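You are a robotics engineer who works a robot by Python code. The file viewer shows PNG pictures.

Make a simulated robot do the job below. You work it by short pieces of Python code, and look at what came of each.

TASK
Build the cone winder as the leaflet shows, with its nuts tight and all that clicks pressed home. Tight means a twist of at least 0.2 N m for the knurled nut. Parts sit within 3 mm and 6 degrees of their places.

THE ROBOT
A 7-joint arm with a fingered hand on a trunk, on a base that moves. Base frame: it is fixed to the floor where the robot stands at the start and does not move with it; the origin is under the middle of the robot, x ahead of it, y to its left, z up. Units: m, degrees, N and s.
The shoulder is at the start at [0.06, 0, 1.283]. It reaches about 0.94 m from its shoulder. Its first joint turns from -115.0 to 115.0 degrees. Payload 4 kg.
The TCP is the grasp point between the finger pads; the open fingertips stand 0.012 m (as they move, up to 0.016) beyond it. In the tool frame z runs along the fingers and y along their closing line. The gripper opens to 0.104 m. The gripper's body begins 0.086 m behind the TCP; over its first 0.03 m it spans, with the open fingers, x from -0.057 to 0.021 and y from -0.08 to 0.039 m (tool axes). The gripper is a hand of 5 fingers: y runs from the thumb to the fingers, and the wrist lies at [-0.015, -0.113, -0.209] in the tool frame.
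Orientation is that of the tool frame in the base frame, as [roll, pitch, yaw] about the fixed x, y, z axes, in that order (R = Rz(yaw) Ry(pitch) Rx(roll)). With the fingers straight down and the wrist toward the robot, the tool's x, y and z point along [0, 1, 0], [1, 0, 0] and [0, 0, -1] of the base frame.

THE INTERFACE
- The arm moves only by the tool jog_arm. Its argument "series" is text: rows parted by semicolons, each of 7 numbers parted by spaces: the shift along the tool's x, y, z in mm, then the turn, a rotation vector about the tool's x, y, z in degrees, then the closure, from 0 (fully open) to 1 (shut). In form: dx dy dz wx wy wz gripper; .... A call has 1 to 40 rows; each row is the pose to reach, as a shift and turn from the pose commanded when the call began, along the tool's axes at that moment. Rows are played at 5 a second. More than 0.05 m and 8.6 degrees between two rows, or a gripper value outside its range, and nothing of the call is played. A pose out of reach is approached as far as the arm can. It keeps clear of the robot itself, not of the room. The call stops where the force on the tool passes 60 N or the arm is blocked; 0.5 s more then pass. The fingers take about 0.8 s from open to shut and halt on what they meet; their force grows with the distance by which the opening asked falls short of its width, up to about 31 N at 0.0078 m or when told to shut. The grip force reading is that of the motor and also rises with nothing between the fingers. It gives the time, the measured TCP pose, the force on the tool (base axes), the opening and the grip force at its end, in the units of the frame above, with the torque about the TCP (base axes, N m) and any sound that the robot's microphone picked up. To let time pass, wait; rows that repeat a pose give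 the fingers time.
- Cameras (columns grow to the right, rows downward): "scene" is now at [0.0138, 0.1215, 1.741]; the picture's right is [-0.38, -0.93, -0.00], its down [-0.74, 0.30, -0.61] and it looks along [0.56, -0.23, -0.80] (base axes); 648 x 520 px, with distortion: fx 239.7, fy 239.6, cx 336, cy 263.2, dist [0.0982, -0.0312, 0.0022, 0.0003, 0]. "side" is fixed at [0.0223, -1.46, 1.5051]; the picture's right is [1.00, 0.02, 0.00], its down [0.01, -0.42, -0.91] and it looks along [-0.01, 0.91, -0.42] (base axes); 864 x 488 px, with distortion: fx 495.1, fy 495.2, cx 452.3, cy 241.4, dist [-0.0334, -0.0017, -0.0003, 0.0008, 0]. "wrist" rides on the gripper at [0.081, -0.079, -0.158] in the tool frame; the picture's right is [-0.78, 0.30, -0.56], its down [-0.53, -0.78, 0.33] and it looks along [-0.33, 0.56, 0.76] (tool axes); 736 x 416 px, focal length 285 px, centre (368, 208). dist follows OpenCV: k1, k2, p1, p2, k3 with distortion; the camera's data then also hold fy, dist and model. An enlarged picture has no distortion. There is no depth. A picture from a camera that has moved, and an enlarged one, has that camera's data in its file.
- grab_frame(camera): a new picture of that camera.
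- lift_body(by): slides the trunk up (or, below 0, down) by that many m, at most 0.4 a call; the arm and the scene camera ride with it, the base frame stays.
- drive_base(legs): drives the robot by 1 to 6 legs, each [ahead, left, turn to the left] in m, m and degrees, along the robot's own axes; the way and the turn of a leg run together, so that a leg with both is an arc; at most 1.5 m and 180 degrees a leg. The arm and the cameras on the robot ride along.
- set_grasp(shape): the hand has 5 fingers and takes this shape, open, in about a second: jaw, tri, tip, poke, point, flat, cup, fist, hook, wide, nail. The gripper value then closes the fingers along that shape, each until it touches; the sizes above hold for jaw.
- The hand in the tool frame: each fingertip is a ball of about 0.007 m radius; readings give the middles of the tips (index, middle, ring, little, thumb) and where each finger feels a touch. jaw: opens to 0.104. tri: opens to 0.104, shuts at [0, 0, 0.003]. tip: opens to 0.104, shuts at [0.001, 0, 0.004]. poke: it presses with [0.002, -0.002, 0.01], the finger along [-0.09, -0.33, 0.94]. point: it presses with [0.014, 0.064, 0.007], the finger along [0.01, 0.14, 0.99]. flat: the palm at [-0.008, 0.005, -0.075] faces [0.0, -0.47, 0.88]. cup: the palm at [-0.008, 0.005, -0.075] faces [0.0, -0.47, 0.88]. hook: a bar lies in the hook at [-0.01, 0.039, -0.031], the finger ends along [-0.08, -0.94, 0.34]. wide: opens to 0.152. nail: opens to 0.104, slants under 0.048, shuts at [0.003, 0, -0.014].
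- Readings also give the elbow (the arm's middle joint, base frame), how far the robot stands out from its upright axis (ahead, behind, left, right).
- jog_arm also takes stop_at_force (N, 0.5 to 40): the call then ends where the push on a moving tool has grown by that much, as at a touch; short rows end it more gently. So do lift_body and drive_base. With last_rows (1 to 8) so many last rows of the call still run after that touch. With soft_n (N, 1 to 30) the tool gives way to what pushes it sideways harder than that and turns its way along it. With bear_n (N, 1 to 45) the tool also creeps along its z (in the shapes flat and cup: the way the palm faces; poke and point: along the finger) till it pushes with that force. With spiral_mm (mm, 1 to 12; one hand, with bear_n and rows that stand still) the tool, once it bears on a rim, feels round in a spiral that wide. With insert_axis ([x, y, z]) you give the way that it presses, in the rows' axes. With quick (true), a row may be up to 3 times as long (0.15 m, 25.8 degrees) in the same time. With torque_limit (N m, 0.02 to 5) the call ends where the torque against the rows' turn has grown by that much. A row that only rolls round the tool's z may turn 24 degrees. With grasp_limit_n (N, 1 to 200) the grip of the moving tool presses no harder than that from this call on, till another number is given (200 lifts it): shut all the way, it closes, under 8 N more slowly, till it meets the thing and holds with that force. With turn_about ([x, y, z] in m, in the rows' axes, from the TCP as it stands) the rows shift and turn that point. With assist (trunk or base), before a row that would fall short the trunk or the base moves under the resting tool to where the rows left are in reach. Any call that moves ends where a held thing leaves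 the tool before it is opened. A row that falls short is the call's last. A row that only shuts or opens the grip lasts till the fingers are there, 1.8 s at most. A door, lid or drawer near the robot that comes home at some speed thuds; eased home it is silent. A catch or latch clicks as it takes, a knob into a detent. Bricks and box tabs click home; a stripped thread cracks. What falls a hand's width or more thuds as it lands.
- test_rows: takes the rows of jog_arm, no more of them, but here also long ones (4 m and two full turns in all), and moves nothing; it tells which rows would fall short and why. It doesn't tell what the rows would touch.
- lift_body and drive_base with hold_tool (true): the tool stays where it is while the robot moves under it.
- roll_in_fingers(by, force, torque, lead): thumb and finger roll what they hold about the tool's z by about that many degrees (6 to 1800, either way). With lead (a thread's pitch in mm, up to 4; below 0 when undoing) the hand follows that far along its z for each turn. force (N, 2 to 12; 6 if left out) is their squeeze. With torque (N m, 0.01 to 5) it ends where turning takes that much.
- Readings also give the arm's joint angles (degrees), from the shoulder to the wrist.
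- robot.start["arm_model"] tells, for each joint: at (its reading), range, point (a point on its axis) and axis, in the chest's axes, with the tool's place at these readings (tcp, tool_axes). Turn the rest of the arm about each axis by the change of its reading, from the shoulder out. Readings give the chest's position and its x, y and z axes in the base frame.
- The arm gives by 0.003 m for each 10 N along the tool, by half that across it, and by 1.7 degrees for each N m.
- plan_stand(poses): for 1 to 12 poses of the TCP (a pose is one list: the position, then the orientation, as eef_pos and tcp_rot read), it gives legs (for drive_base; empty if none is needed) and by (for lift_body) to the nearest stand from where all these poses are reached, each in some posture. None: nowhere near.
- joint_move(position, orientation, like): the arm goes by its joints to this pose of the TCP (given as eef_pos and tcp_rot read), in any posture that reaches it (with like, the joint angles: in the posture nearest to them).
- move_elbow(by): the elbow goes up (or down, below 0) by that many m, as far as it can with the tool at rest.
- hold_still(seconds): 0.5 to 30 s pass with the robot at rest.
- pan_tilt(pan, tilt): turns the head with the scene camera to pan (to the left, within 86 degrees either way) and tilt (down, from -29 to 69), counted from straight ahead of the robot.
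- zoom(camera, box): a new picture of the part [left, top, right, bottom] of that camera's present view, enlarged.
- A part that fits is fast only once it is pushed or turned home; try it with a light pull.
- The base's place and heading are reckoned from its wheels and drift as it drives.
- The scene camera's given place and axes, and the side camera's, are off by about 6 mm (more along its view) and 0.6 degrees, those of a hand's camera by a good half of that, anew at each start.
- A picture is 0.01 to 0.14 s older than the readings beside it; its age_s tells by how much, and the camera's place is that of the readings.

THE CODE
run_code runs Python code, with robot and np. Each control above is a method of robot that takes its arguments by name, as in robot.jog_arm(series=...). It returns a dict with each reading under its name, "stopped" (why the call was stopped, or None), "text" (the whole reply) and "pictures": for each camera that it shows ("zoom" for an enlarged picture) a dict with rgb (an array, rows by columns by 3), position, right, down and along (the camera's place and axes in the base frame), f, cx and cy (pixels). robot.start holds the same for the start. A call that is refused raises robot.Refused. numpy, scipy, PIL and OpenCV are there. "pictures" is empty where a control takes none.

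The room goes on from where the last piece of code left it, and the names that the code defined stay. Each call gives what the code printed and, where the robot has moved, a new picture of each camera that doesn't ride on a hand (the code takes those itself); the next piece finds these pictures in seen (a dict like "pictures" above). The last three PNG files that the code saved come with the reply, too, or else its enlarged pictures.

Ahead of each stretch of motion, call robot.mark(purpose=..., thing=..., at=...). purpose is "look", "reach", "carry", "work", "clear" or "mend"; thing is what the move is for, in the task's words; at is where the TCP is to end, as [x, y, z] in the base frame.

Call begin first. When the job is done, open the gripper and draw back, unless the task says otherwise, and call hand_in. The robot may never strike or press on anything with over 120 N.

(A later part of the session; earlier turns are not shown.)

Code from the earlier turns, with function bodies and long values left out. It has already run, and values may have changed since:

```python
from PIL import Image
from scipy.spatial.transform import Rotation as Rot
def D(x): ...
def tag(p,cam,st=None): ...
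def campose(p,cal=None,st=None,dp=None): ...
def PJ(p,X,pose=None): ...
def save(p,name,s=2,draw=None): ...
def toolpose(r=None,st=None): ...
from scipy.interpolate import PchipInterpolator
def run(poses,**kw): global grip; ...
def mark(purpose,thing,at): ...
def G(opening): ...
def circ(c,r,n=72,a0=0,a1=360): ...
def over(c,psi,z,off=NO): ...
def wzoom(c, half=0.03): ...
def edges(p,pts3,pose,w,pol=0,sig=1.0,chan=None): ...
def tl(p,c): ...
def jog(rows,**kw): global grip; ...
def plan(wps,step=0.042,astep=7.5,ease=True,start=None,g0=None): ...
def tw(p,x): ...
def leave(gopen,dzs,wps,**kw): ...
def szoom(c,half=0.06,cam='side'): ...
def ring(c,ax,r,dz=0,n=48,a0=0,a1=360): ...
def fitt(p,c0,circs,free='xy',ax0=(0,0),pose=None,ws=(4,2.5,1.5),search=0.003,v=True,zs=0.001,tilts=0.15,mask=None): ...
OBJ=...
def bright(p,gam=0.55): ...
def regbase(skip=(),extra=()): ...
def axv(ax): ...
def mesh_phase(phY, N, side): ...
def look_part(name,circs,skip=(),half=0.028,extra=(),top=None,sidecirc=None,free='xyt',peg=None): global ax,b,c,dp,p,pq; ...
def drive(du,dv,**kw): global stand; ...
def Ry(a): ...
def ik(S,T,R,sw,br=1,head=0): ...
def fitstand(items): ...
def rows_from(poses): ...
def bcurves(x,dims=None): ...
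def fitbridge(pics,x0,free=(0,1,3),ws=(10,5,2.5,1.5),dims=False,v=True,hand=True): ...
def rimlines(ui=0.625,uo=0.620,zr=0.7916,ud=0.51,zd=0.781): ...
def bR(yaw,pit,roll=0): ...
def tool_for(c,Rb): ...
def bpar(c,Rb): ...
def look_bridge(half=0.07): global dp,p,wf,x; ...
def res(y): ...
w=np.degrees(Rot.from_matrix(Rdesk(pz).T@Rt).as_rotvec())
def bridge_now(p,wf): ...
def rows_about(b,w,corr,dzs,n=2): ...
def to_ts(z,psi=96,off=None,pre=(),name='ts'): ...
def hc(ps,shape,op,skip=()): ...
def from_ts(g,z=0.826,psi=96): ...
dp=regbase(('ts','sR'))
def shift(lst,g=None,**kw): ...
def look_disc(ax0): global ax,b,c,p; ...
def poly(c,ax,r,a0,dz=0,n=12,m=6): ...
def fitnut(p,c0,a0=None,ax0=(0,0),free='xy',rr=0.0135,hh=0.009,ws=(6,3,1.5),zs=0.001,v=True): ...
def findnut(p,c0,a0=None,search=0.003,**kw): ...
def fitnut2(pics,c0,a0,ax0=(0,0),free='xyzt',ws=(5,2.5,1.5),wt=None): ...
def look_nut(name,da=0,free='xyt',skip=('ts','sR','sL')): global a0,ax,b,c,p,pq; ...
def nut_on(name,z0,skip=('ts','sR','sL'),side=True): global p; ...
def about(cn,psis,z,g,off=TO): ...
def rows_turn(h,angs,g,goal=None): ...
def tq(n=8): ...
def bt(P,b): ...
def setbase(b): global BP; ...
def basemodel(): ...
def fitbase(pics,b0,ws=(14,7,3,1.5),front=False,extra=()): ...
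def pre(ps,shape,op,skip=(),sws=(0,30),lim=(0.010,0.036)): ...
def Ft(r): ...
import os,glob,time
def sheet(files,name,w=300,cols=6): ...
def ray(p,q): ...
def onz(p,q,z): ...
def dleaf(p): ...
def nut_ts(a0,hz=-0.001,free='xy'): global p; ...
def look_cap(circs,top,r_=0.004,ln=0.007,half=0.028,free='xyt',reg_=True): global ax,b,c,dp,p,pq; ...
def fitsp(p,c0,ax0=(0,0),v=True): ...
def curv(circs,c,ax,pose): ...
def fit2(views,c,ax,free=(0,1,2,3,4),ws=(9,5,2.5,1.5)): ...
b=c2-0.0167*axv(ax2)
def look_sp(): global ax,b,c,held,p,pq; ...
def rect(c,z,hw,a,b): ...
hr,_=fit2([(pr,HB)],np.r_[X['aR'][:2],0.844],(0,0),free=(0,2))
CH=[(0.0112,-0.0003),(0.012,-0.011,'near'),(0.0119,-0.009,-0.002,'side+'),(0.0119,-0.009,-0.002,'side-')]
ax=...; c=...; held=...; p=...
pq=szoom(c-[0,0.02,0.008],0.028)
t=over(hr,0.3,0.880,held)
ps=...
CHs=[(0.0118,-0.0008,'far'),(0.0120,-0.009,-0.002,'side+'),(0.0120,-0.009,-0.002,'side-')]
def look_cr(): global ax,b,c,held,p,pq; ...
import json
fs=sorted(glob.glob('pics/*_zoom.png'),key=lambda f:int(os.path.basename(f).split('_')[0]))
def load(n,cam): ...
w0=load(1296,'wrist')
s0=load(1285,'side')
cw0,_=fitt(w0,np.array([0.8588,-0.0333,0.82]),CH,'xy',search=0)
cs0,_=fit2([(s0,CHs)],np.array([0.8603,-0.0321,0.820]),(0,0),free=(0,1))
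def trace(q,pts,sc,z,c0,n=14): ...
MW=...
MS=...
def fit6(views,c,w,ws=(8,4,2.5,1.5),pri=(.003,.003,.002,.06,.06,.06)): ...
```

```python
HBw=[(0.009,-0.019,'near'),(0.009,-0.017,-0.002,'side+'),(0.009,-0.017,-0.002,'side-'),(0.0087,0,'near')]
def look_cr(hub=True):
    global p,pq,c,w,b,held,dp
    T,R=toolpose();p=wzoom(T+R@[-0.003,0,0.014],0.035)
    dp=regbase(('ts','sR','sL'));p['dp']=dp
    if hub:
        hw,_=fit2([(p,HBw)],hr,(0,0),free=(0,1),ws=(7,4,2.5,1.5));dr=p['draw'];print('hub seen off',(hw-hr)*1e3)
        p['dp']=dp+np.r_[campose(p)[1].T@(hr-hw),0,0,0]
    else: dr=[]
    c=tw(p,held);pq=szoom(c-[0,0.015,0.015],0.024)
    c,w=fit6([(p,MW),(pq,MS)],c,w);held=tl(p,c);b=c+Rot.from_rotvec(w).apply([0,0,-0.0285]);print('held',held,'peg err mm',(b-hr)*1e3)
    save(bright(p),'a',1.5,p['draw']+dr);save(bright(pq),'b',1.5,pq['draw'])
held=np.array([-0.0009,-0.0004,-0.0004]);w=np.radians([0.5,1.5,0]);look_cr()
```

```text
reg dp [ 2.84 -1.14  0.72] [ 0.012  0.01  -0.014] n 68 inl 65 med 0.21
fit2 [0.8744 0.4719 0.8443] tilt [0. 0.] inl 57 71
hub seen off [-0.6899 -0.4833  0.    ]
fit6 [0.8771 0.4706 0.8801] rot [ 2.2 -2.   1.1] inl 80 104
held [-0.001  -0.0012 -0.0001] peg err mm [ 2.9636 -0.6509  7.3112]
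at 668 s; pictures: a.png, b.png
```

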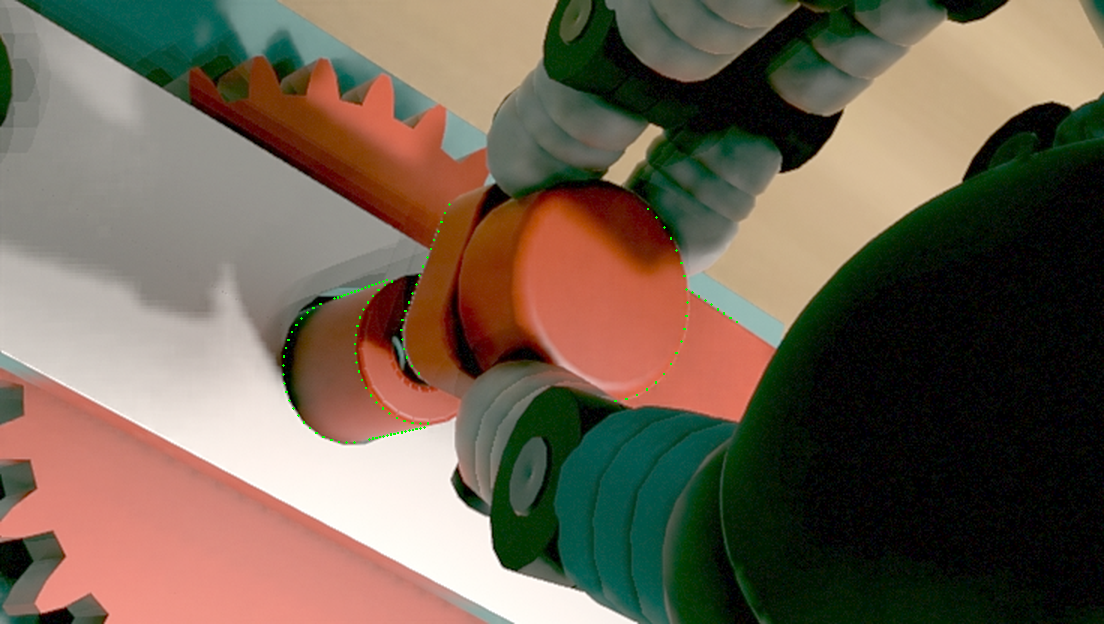

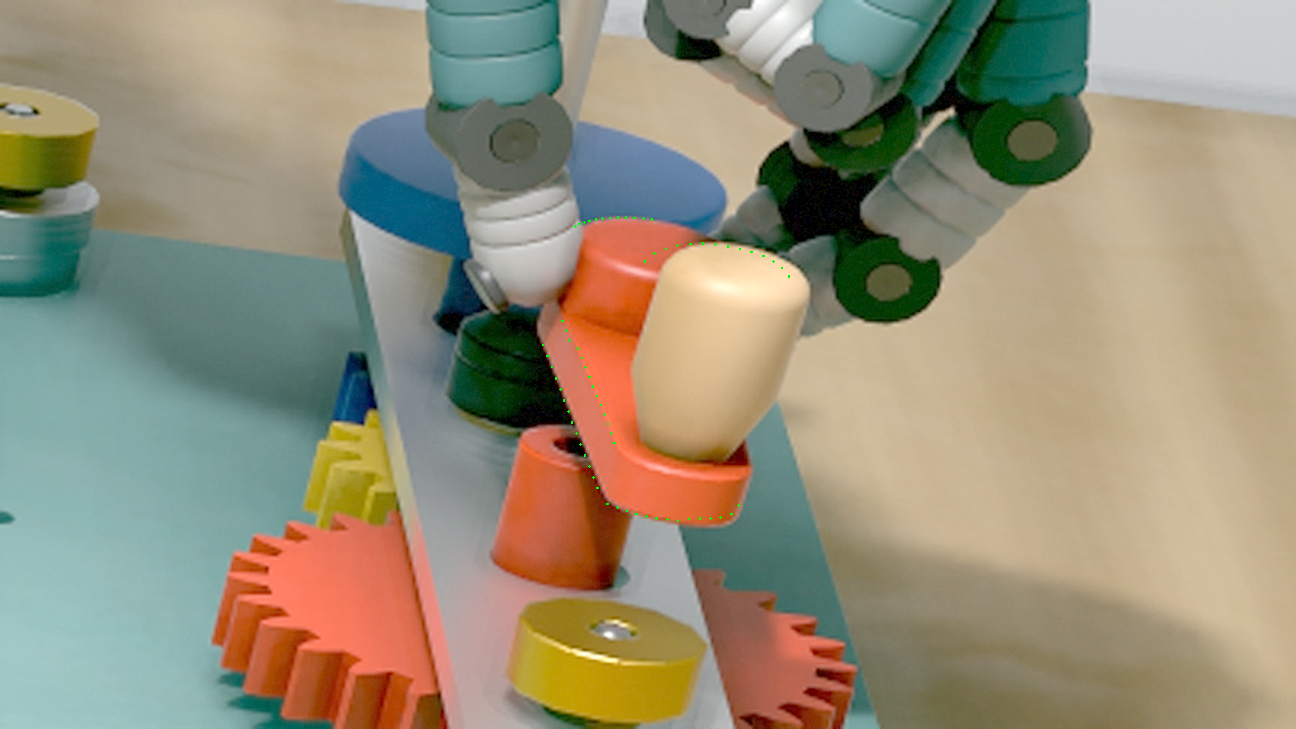

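```python
import io,contextlib,re
def best6(views,c0,starts):
    out=[]
    for w_ in starts:
        f=io.StringIO()
        with contextlib.redirect_stdout(f): cc,ww=fit6(views,c0,np.radians(w_))
        out.append((int(re.search(r'inl (\d+)',f.getvalue()).group(1)),f.getvalue().strip(),cc,ww))
    out.sort(key=lambda o:-o[0])
    for o in out[:4]: print(o[1])
    return fit6(views,out[0][2],out[0][3],ws=(2.5,1.5))
c,w=best6([(p,MW),(pq,MS)],c,[(a,b_,g_) for a in(0,2.5) for b_ in(-1,1,3) for g_ in(0,2,4)])
held=tl(p,c);b=c+Rot.from_rotvec(w).apply([0,0,-0.0285]);print('held',held,'peg err mm',(b-hr)*1e3)
save(bright(p),'a',1.5,p['draw']);save(bright(pq),'b',1.8,pq['draw'])
```

```text
fit6 [0.8775 0.4706 0.88  ] rot [2.5 0.  1.9] inl 92 105
fit6 [0.8775 0.4706 0.88  ] rot [ 2.5 -0.   1.9] inl 92 105
fit6 [0.8775 0.4706 0.88  ] rot [ 2.5 -0.   1.9] inl 92 103
fit6 [0.8775 0.4706 0.88  ] rot [2.6 0.  1.9] inl 92 105
fit6 [0.8775 0.4706 0.88  ] rot [ 2.5 -0.   1.9] inl 92 105
held [-0.001  -0.0008  0.    ] peg err mm [ 2.3401 -0.5282  7.2256]
at 668 s; pictures: a.png, b.png
```

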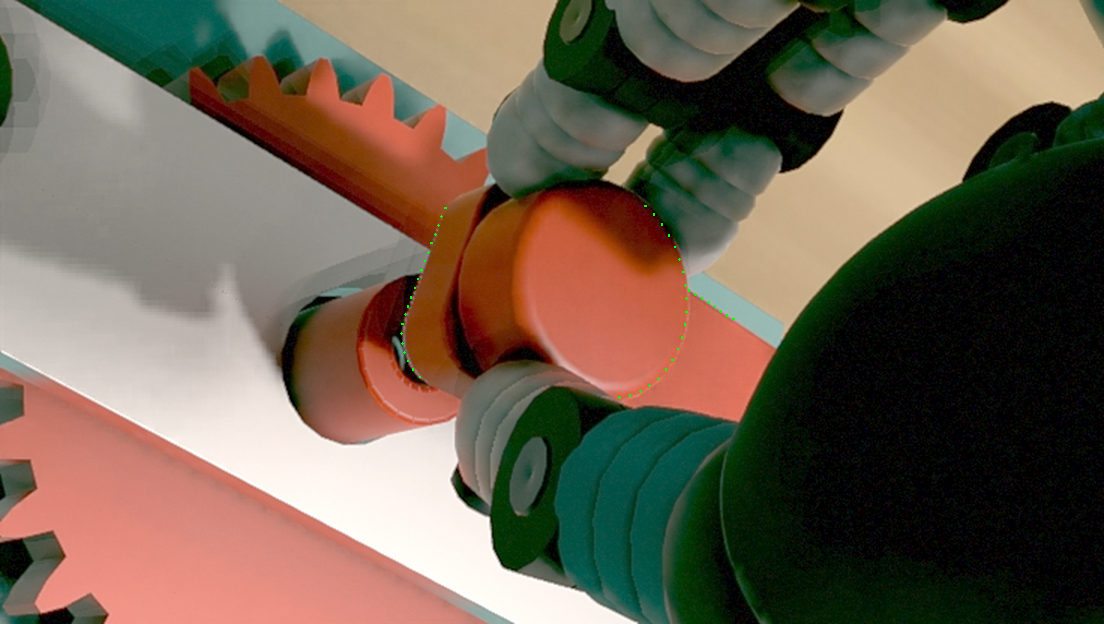

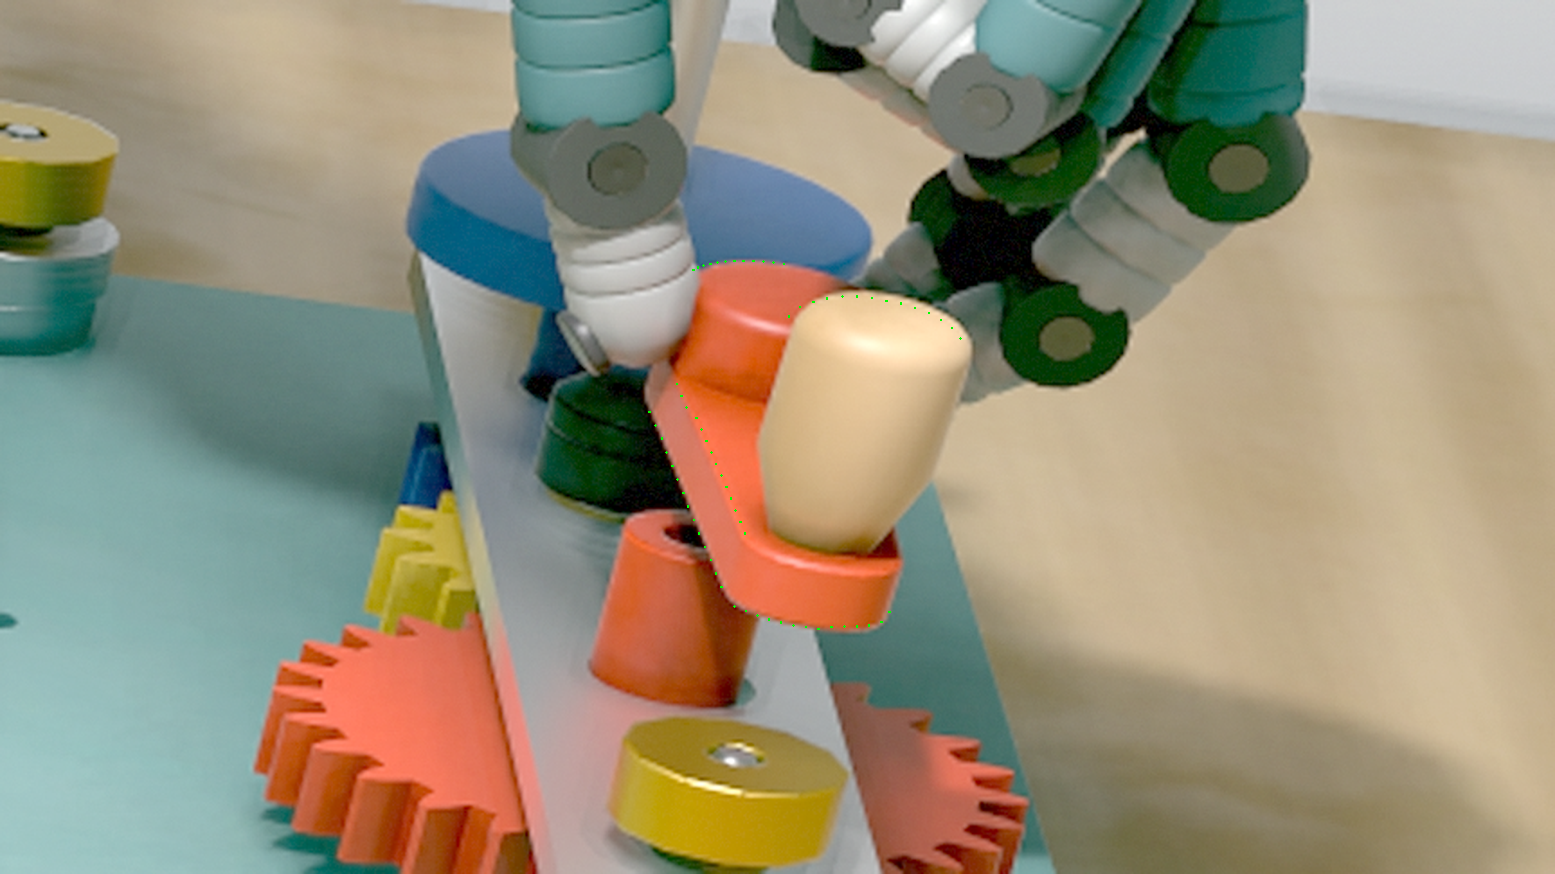

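```python
T,R=toolpose();e=b-hr
r=jog(rows_about(b,[-2.5,0,-1.5],-e[:2],[2.5,4.5,5.6]))
w=np.radians([0,0,0.4]);look_cr()
```

```text
t668.9 stop=None TCP [0.8745 0.4738 0.8755] psi -1.5 tilt [-0.1 -2.3] F [-0.6  0.9  0. ] tq [0.03, 0.01, 0.02] open 0.0131 gf 7.4
   q [-39.0, 67.3, -26.2, 81.8, 28.5, 2.9, 7.8] elbow [0.531 0.483 1.352] chest z 1.2172 L 0.530 leaf 0.074 shelf 0.150 cam 0.143 tips [0.0091, 0.0122, 0.0044] [0.0007, -0.0172, 0.0032]
    {'touch': [[0.0058, 0.0092, 0.0054], [-0.0067, 0.0095, 0.0053], None, None, [-0.0017, -0.0117, 0.0032]], "joints allow a turn about the tool's z of": [100.0, -130.0]}
reg dp [ 2.32 -0.53  0.39] [-0.016  0.013  0.008] n 75 inl 71 med 0.25
fit2 [0.8752 0.4717 0.8443] tilt [0. 0.] inl 39 56
hub seen off [ 0.0531 -0.6954  0.    ]
fit6 [0.8759 0.4724 0.8743] rot [0.5 2.4 0.8] inl 84 102
held [-0.0009 -0.0001 -0.0001] peg err mm [-0.4535  0.2213  1.515 ]
at 669 s; pictures: scene, side, a.png, b.png
```

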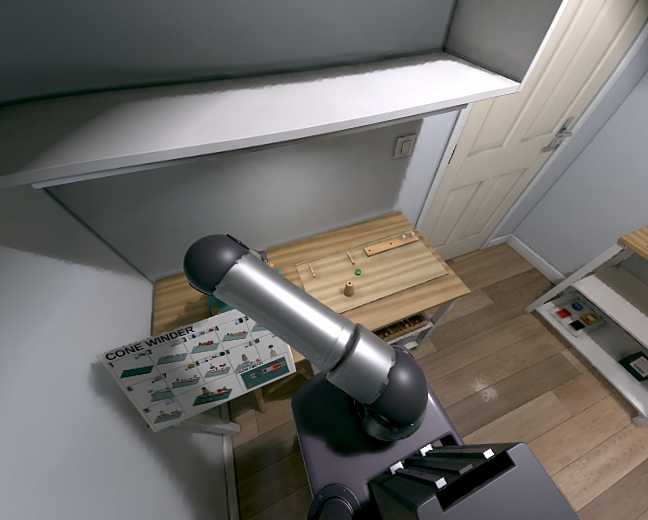

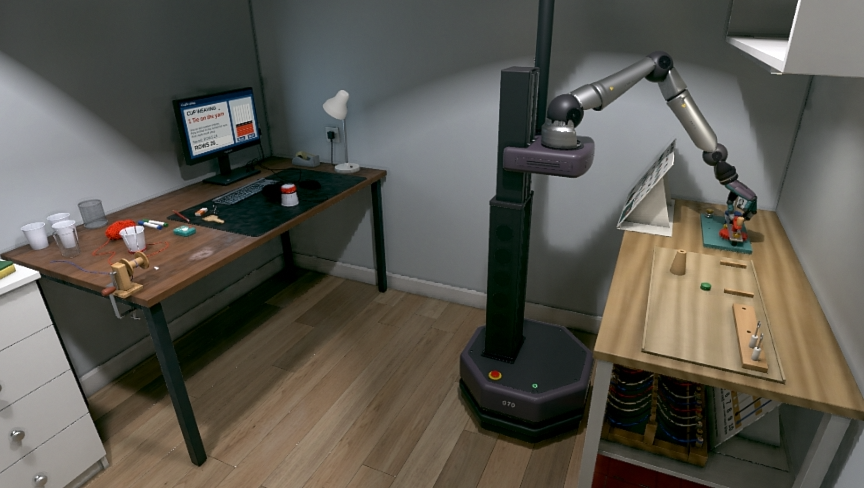

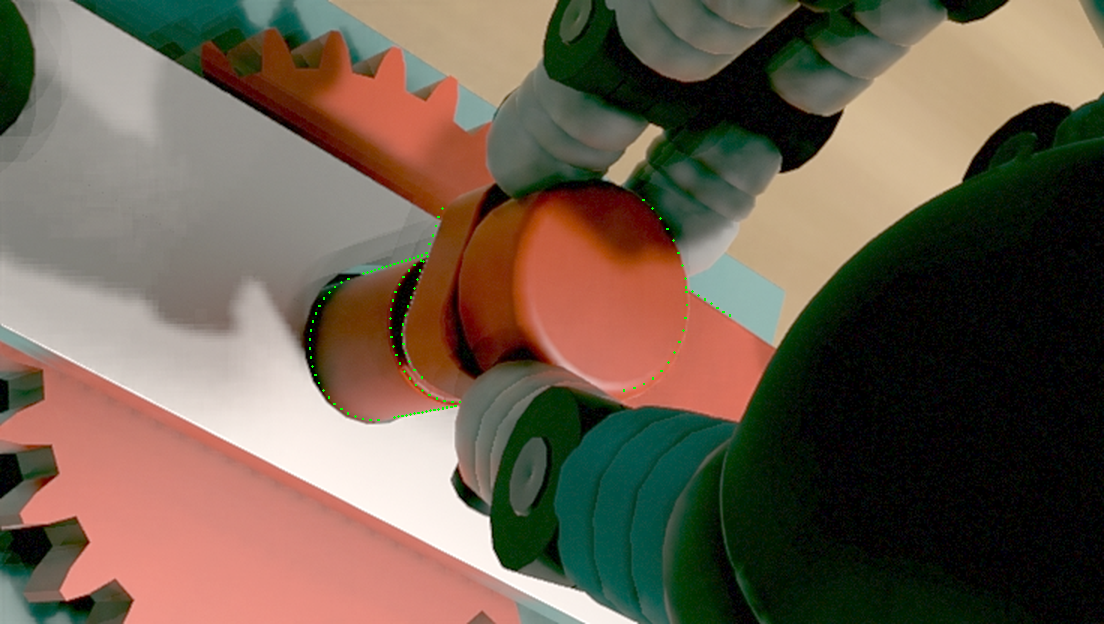

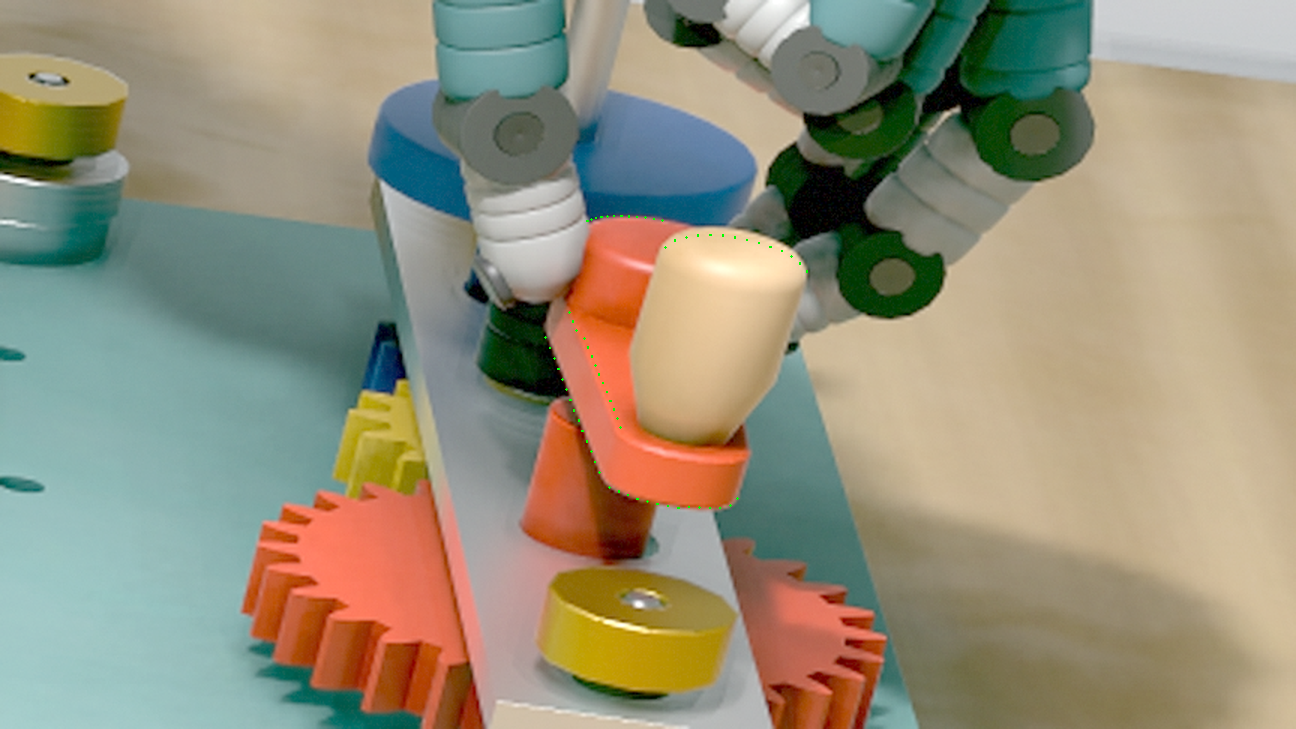

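```python
c,w=best6([(p,MW),(pq,MS)],c,[(a,b_,g_) for a in(-1,0.5) for b_ in(-1,0.5) for g_ in(0,1)])
held=tl(p,c);b=c+Rot.from_rotvec(w).apply([0,0,-0.0285]);e=(b-hr)*1e3;print('held',held,'peg err mm',e)
if np.hypot(e[0],e[1])<0.9:
    mark('work','crank',(hr[0],hr[1],0.8645))
    r=shift([(-e[0]*0.6,-e[1]*0.6,dz) for dz in (1.2,2.5,4,6,8,10,11.5,13,14)],stop_at_force=5)
    look_cr(hub=False)
```

```text
fit6 [0.8759 0.4723 0.8743] rot [0.5 2.6 0.8] inl 82 101
fit6 [0.8759 0.4724 0.8743] rot [0.6 2.4 0.8] inl 81 99
fit6 [0.8759 0.4724 0.8743] rot [0.5 2.4 0.8] inl 80 99
fit6 [0.8759 0.4724 0.8743] rot [0.5 2.5 0.8] inl 80 101
fit6 [0.8759 0.4724 0.8743] rot [0.6 2.5 0.8] inl 80 99
held [-0.0009 -0.0001 -0.0002] peg err mm [-0.5084  0.2474  1.5522]
t671.4 stop=stopped in row 9: the force on the tool changed by as much as was asked; the commanded pose now lies on the row's line, as far along as the tool got TCP [0.8761 0.4743 0.8635] psi -1.4 tilt [-0.1 -2.3] F [-2.2 -0.6  1.2] tq [0.02, 0.01, 0.01] open 0.0123 gf 7.2
   q [-38.8, 68.8, -25.9, 80.8, 28.6, 2.5, 8.0] elbow [0.536 0.482 1.343] chest z 1.2171 L 0.534 leaf 0.068 shelf 0.154 cam 0.145 tips [0.0091, 0.0122, 0.0044] [0.0002, -0.0179, 0.0029]
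    {'touch': [[0.0062, 0.009, 0.0063], [-0.0067, 0.0091, 0.0053], None, None, [-0.0008, -0.0122, 0.0046]], "joints allow a turn about the tool's z of": [100.0, -130.0], 'heard': 'snap', 'stopped in row 9': "the force on the tool changed by as much as was asked; the commanded pose now lies on the row's line, as far along as the tool got"}
reg dp [ 1.16 -0.66  0.9 ] [-0.012  0.016  0.004] n 69 inl 65 med 0.23
fit6 [0.8763 0.4721 0.8646] rot [0.3 2.  0.6] inl 76 96
held [-0.0008 -0.0006 -0.0005] peg err mm [ 0.2407 -0.1806 -8.2324]
at 671 s; pictures: scene, side, a.png, b.png
```

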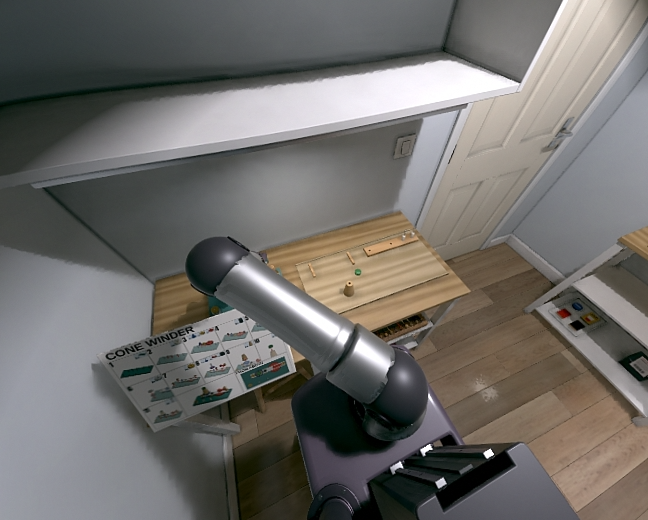

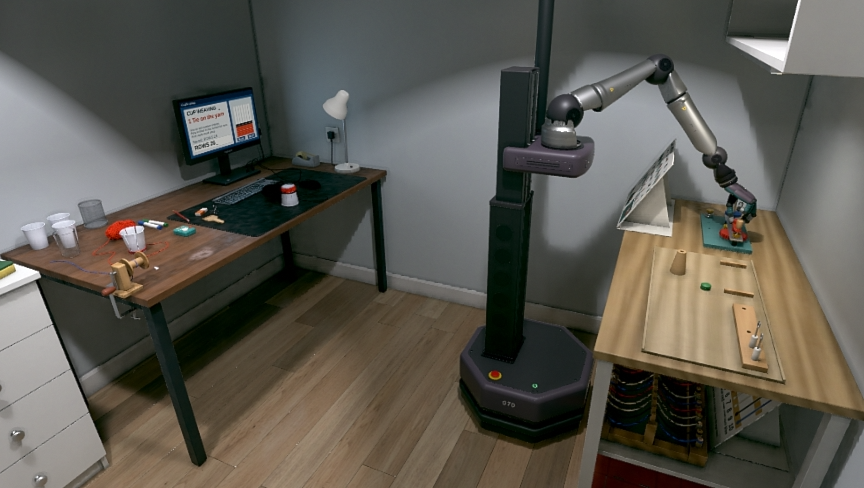

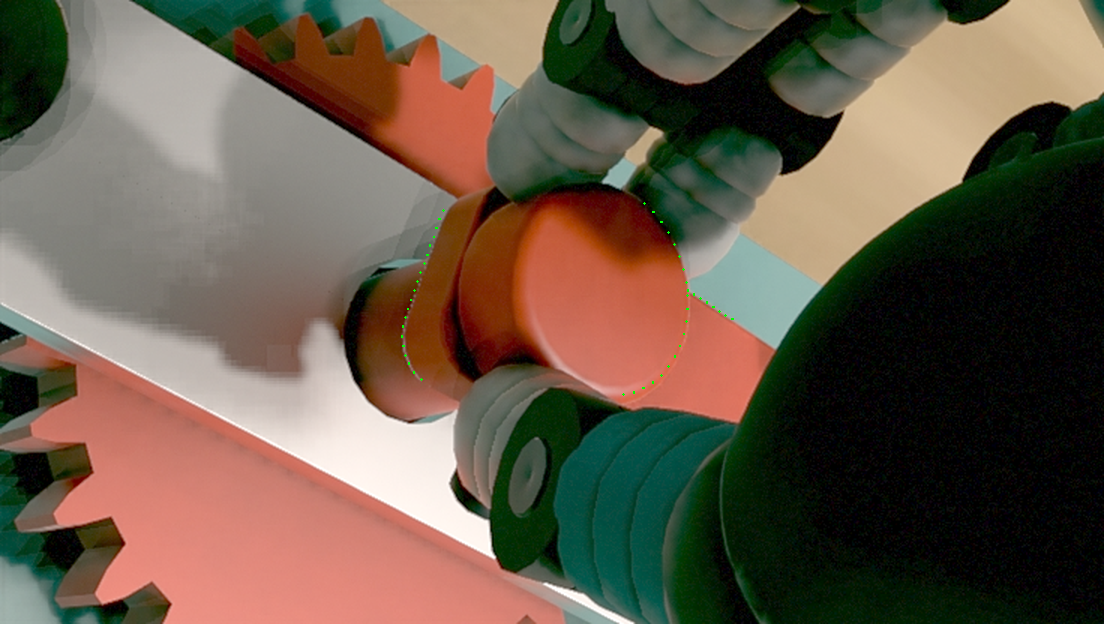

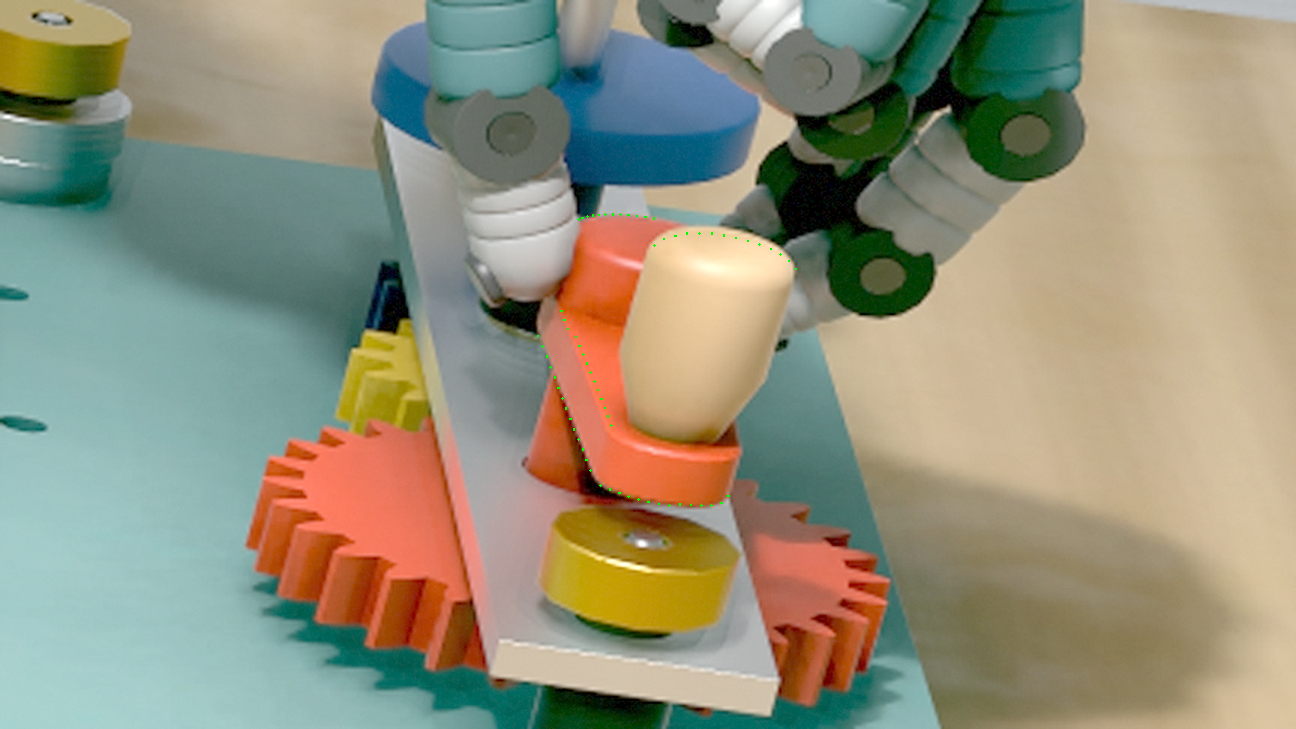

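```python
OBJ['crankh']=('cyl',hr[0],hr[1],0.012,0.8646);OBJ['crankk']=('cyl',hr[0],hr[1]-0.055,0.010,0.883);OBJ['cranka']=('box',hr[0]-0.012,hr[0]+0.012,hr[1]-0.065,hr[1]+0.012,0.8535)
co=np.array([0.6968,0.1501,0.8567])
pq=szoom(co-[0,0,0.035],0.045);ps_=szoom(co-[0,0,0.035],0.06,'scene')
for q,n in((pq,'a'),(ps_,'b')):
    cc,_=fitt(q,co,[(0.013,0),(0.0045,0),(0.0215,-0.069,'near')],'xyr',search=0.003);save(bright(q),n,1.5,q['draw'])
```

```text
fit [0.6971 0.1495 0.8567] tilt [0. 0.] r [0.013  0.0048 0.0206] n 107 inl 103 moved [ 0.33 -0.57  0.  ]
fit [0.6961 0.1496 0.8567] tilt [0. 0.] r [0.013  0.0048 0.0222] n 113 inl 111 moved [-0.67 -0.49  0.  ]
at 671 s; pictures: a.png, b.png
```

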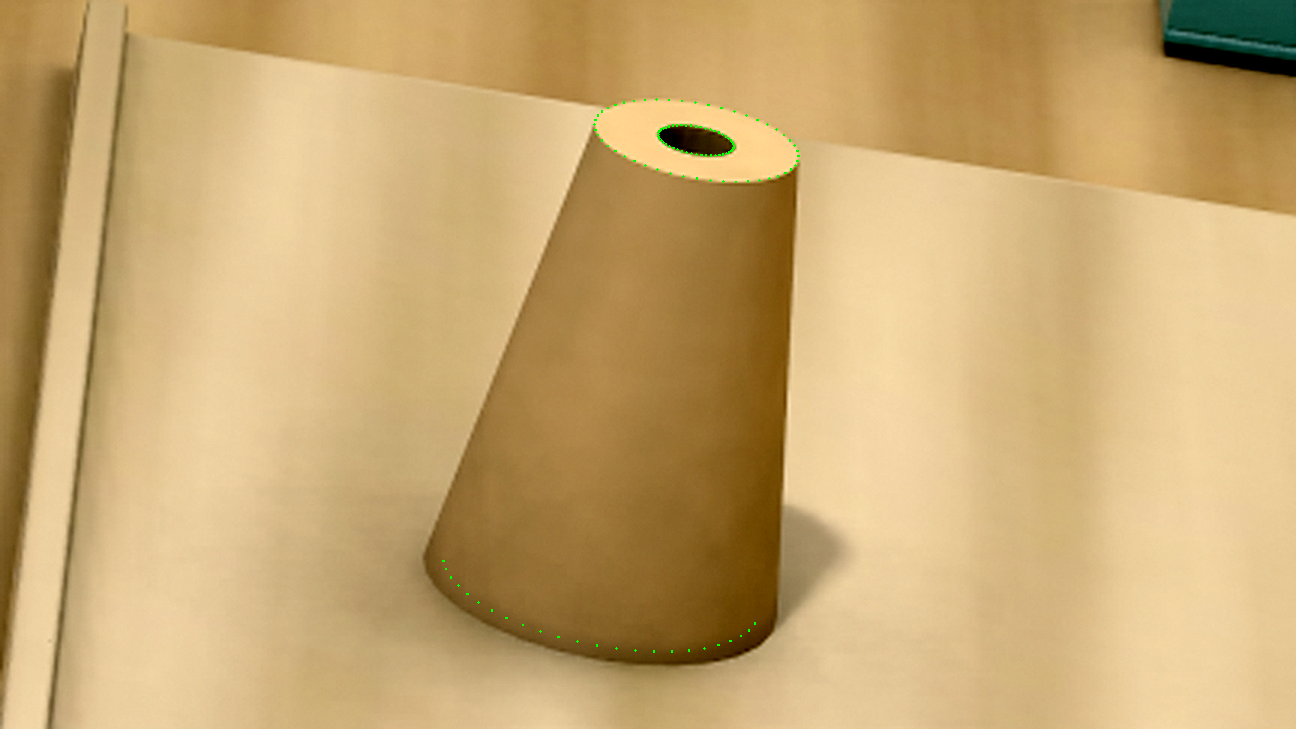

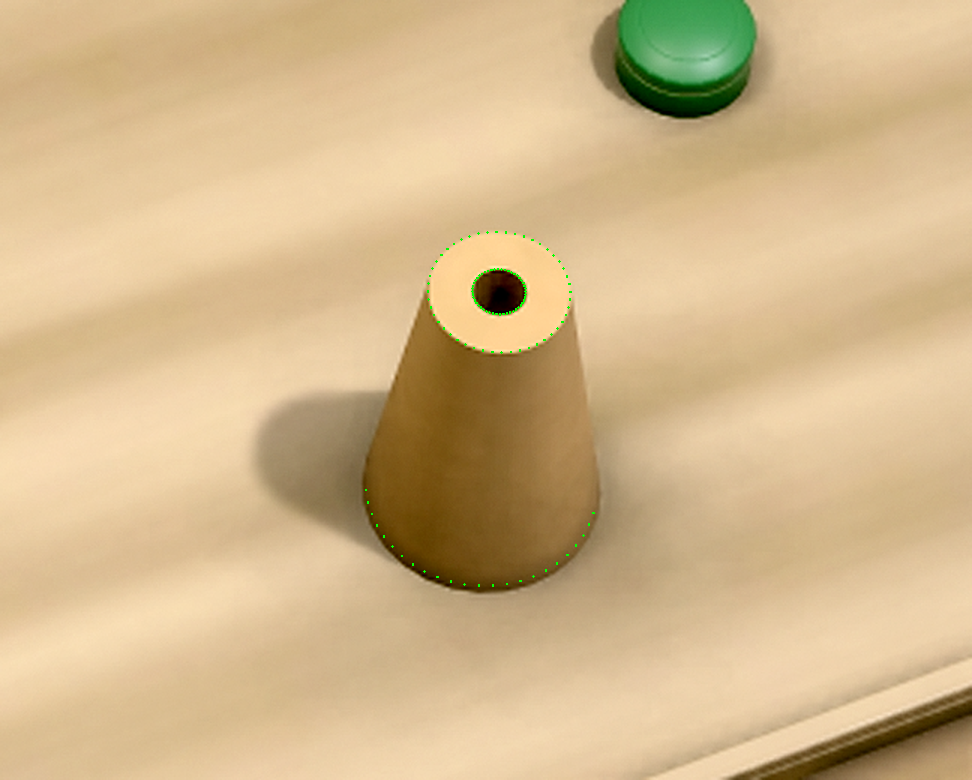

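```python
co=np.array([0.6968,0.1497,0.8572]);OBJ['cone']=('cyl',co[0],co[1],0.016,0.8572)
go=G(0.046);T,R=toolpose()
ps=leave(G(0.036),[0.006,0.018],[(0.862,0.455,0.905,3,go),(0.77,0.28,0.905,22,go),(co[0]+0.003,co[1]+0.008,0.886,38,go),(co[0],co[1],0.870,40,go),(co[0],co[1],0.858,40,go)])
pre(ps[2:],'tri',0.040,skip=('crankh','cranka','hubR'))
mark('reach','cone',(co[0],co[1],0.8455));r=run(ps)
CO=[(0.013,0),(0.0048,0),(0.0228,-0.070,'near')]
p=wzoom(co-[0,0,0.03],0.045);c,ax=fitt(p,co,CO[:2],'xy',search=0.006);c,ax=fitt(p,c,CO,'xyr',search=0);print(tl(p,c));save(bright(p),'a',1.5,p['draw'])
```

```text
rows 12 Lmax 0.530 leaf 0.079 shelf 0.098 cam 0.065 hand (np.float64(3.5), 'cone', 'thumb')
t676.3 stop=None TCP [0.696  0.1511 0.8585] psi 40.1 tilt [ 0.1 -0.1] F [-0.  -0.2  0.8] tq [0.03, -0.01, -0.04] open 0.0437 gf 0.3
   q [73.7, 76.8, 50.8, 105.5, -52.2, 15.6, -44.3] elbow [ 0.378 -0.05   1.298] chest z 1.2172 L 0.423 leaf 0.291 shelf 0.284 cam 0.279 tips [0.0087, 0.0299, 0.004] [-0.0001, -0.0317, 0.0028]
    {"joints allow a turn about the tool's z of": [360.0, -160.0]}
fit [0.6955 0.1504 0.8572] tilt [0. 0.] r [0.013  0.0048] n 96 inl 88 moved [-1.27  0.73  0.  ]
fit [0.6955 0.1504 0.8572] tilt [0. 0.] r [0.0128 0.0049 0.0225] n 119 inl 115 moved [-0.05  0.01  0.  ]
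[0.0016 0.0001 0.0012]
at 676 s; pictures: scene, side, a.png
```

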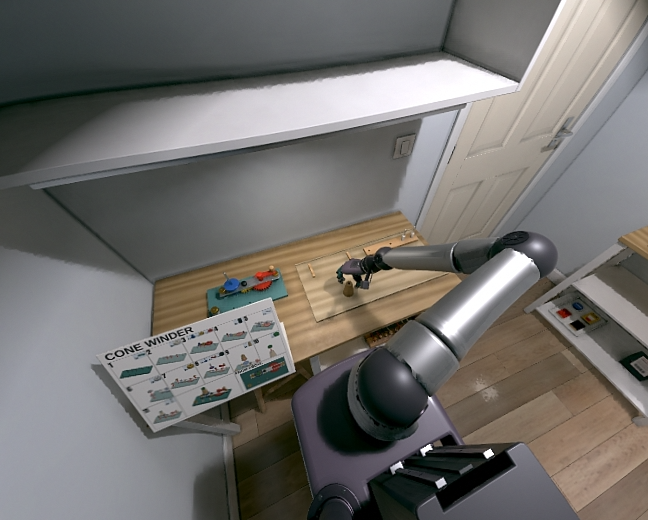

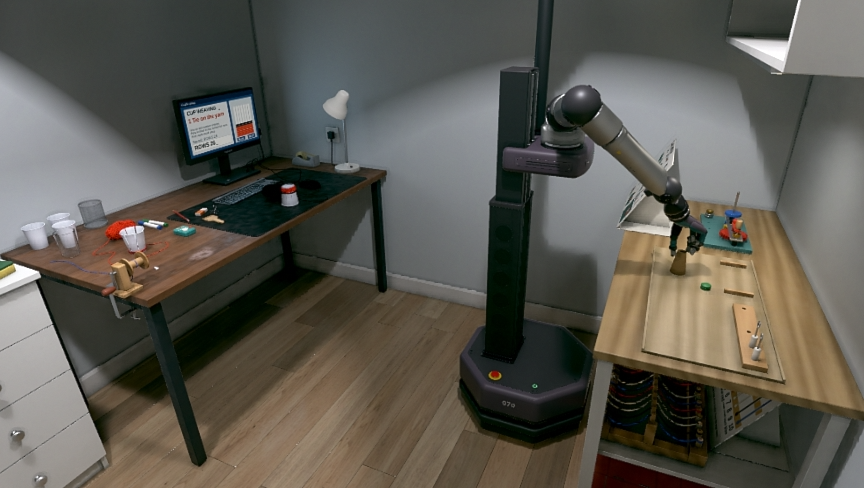

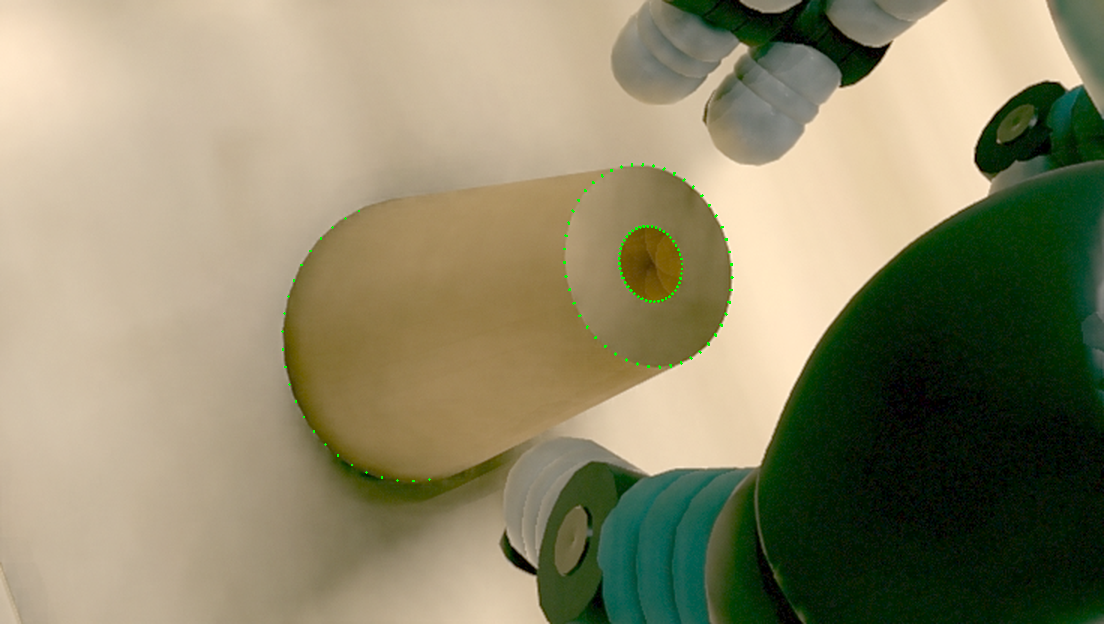

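```python
r=jog([[1.2,0.1,6,0,0,0,G(0.043)],[1.3,0.1,12.5,0,0,0,G(0.039)],[1.3,0.1,12.5,0,0,0,1],[1.3,0.1,12.5,0,0,0,1]],grasp_limit_n=7)
CO=[(0.0129,0),(0.0048,0),(0.0226,-0.070,'near')]
p=wzoom(co-[0,0,0.03],0.045);c,ax=fitt(p,c,CO,'xyt',search=0.003);held=tl(p,c);print(held,tl(p,c-0.07*axv(ax)));save(bright(p),'a',1.5,p['draw'])
pq=szoom(co-[0,0,0.03],0.045);save(bright(pq),'b',1.2)
```

```text
t678.5 stop=None TCP [0.6961 0.1511 0.8465] psi 40.1 tilt [ 0.1 -0.1] F [0.5 1.3 0.8] tq [-0.03, 0.01, 0.04] open 0.0252 gf 5.6
   q [73.1, 78.1, 49.6, 104.7, -52.7, 14.5, -44.6] elbow [ 0.384 -0.047  1.291] chest z 1.2171 L 0.427 leaf 0.292 shelf 0.289 cam 0.278 tips [0.0099, 0.0187, 0.0038] [-0.0004, -0.0211, 0.0031]
    {'mean force': [0.03, -0.2, 0.18], 'touch': [[0.0075, 0.0144, 0.0057], [-0.0062, 0.0135, 0.0034], None, None, [0.0012, -0.0149, 0.004]], "joints allow a turn about the tool's z of": [360.0, -160.0]}
fit [0.6953 0.1496 0.8572] tilt [-0.7  0.2] r [0.0129 0.0048 0.0226] n 117 inl 113 moved [-0.17 -0.8   0.  ]
[ 0.0009  0.0001 -0.0117] [ 0.0004 -0.0005  0.0583]
at 679 s; pictures: scene, side, a.png, b.png
```

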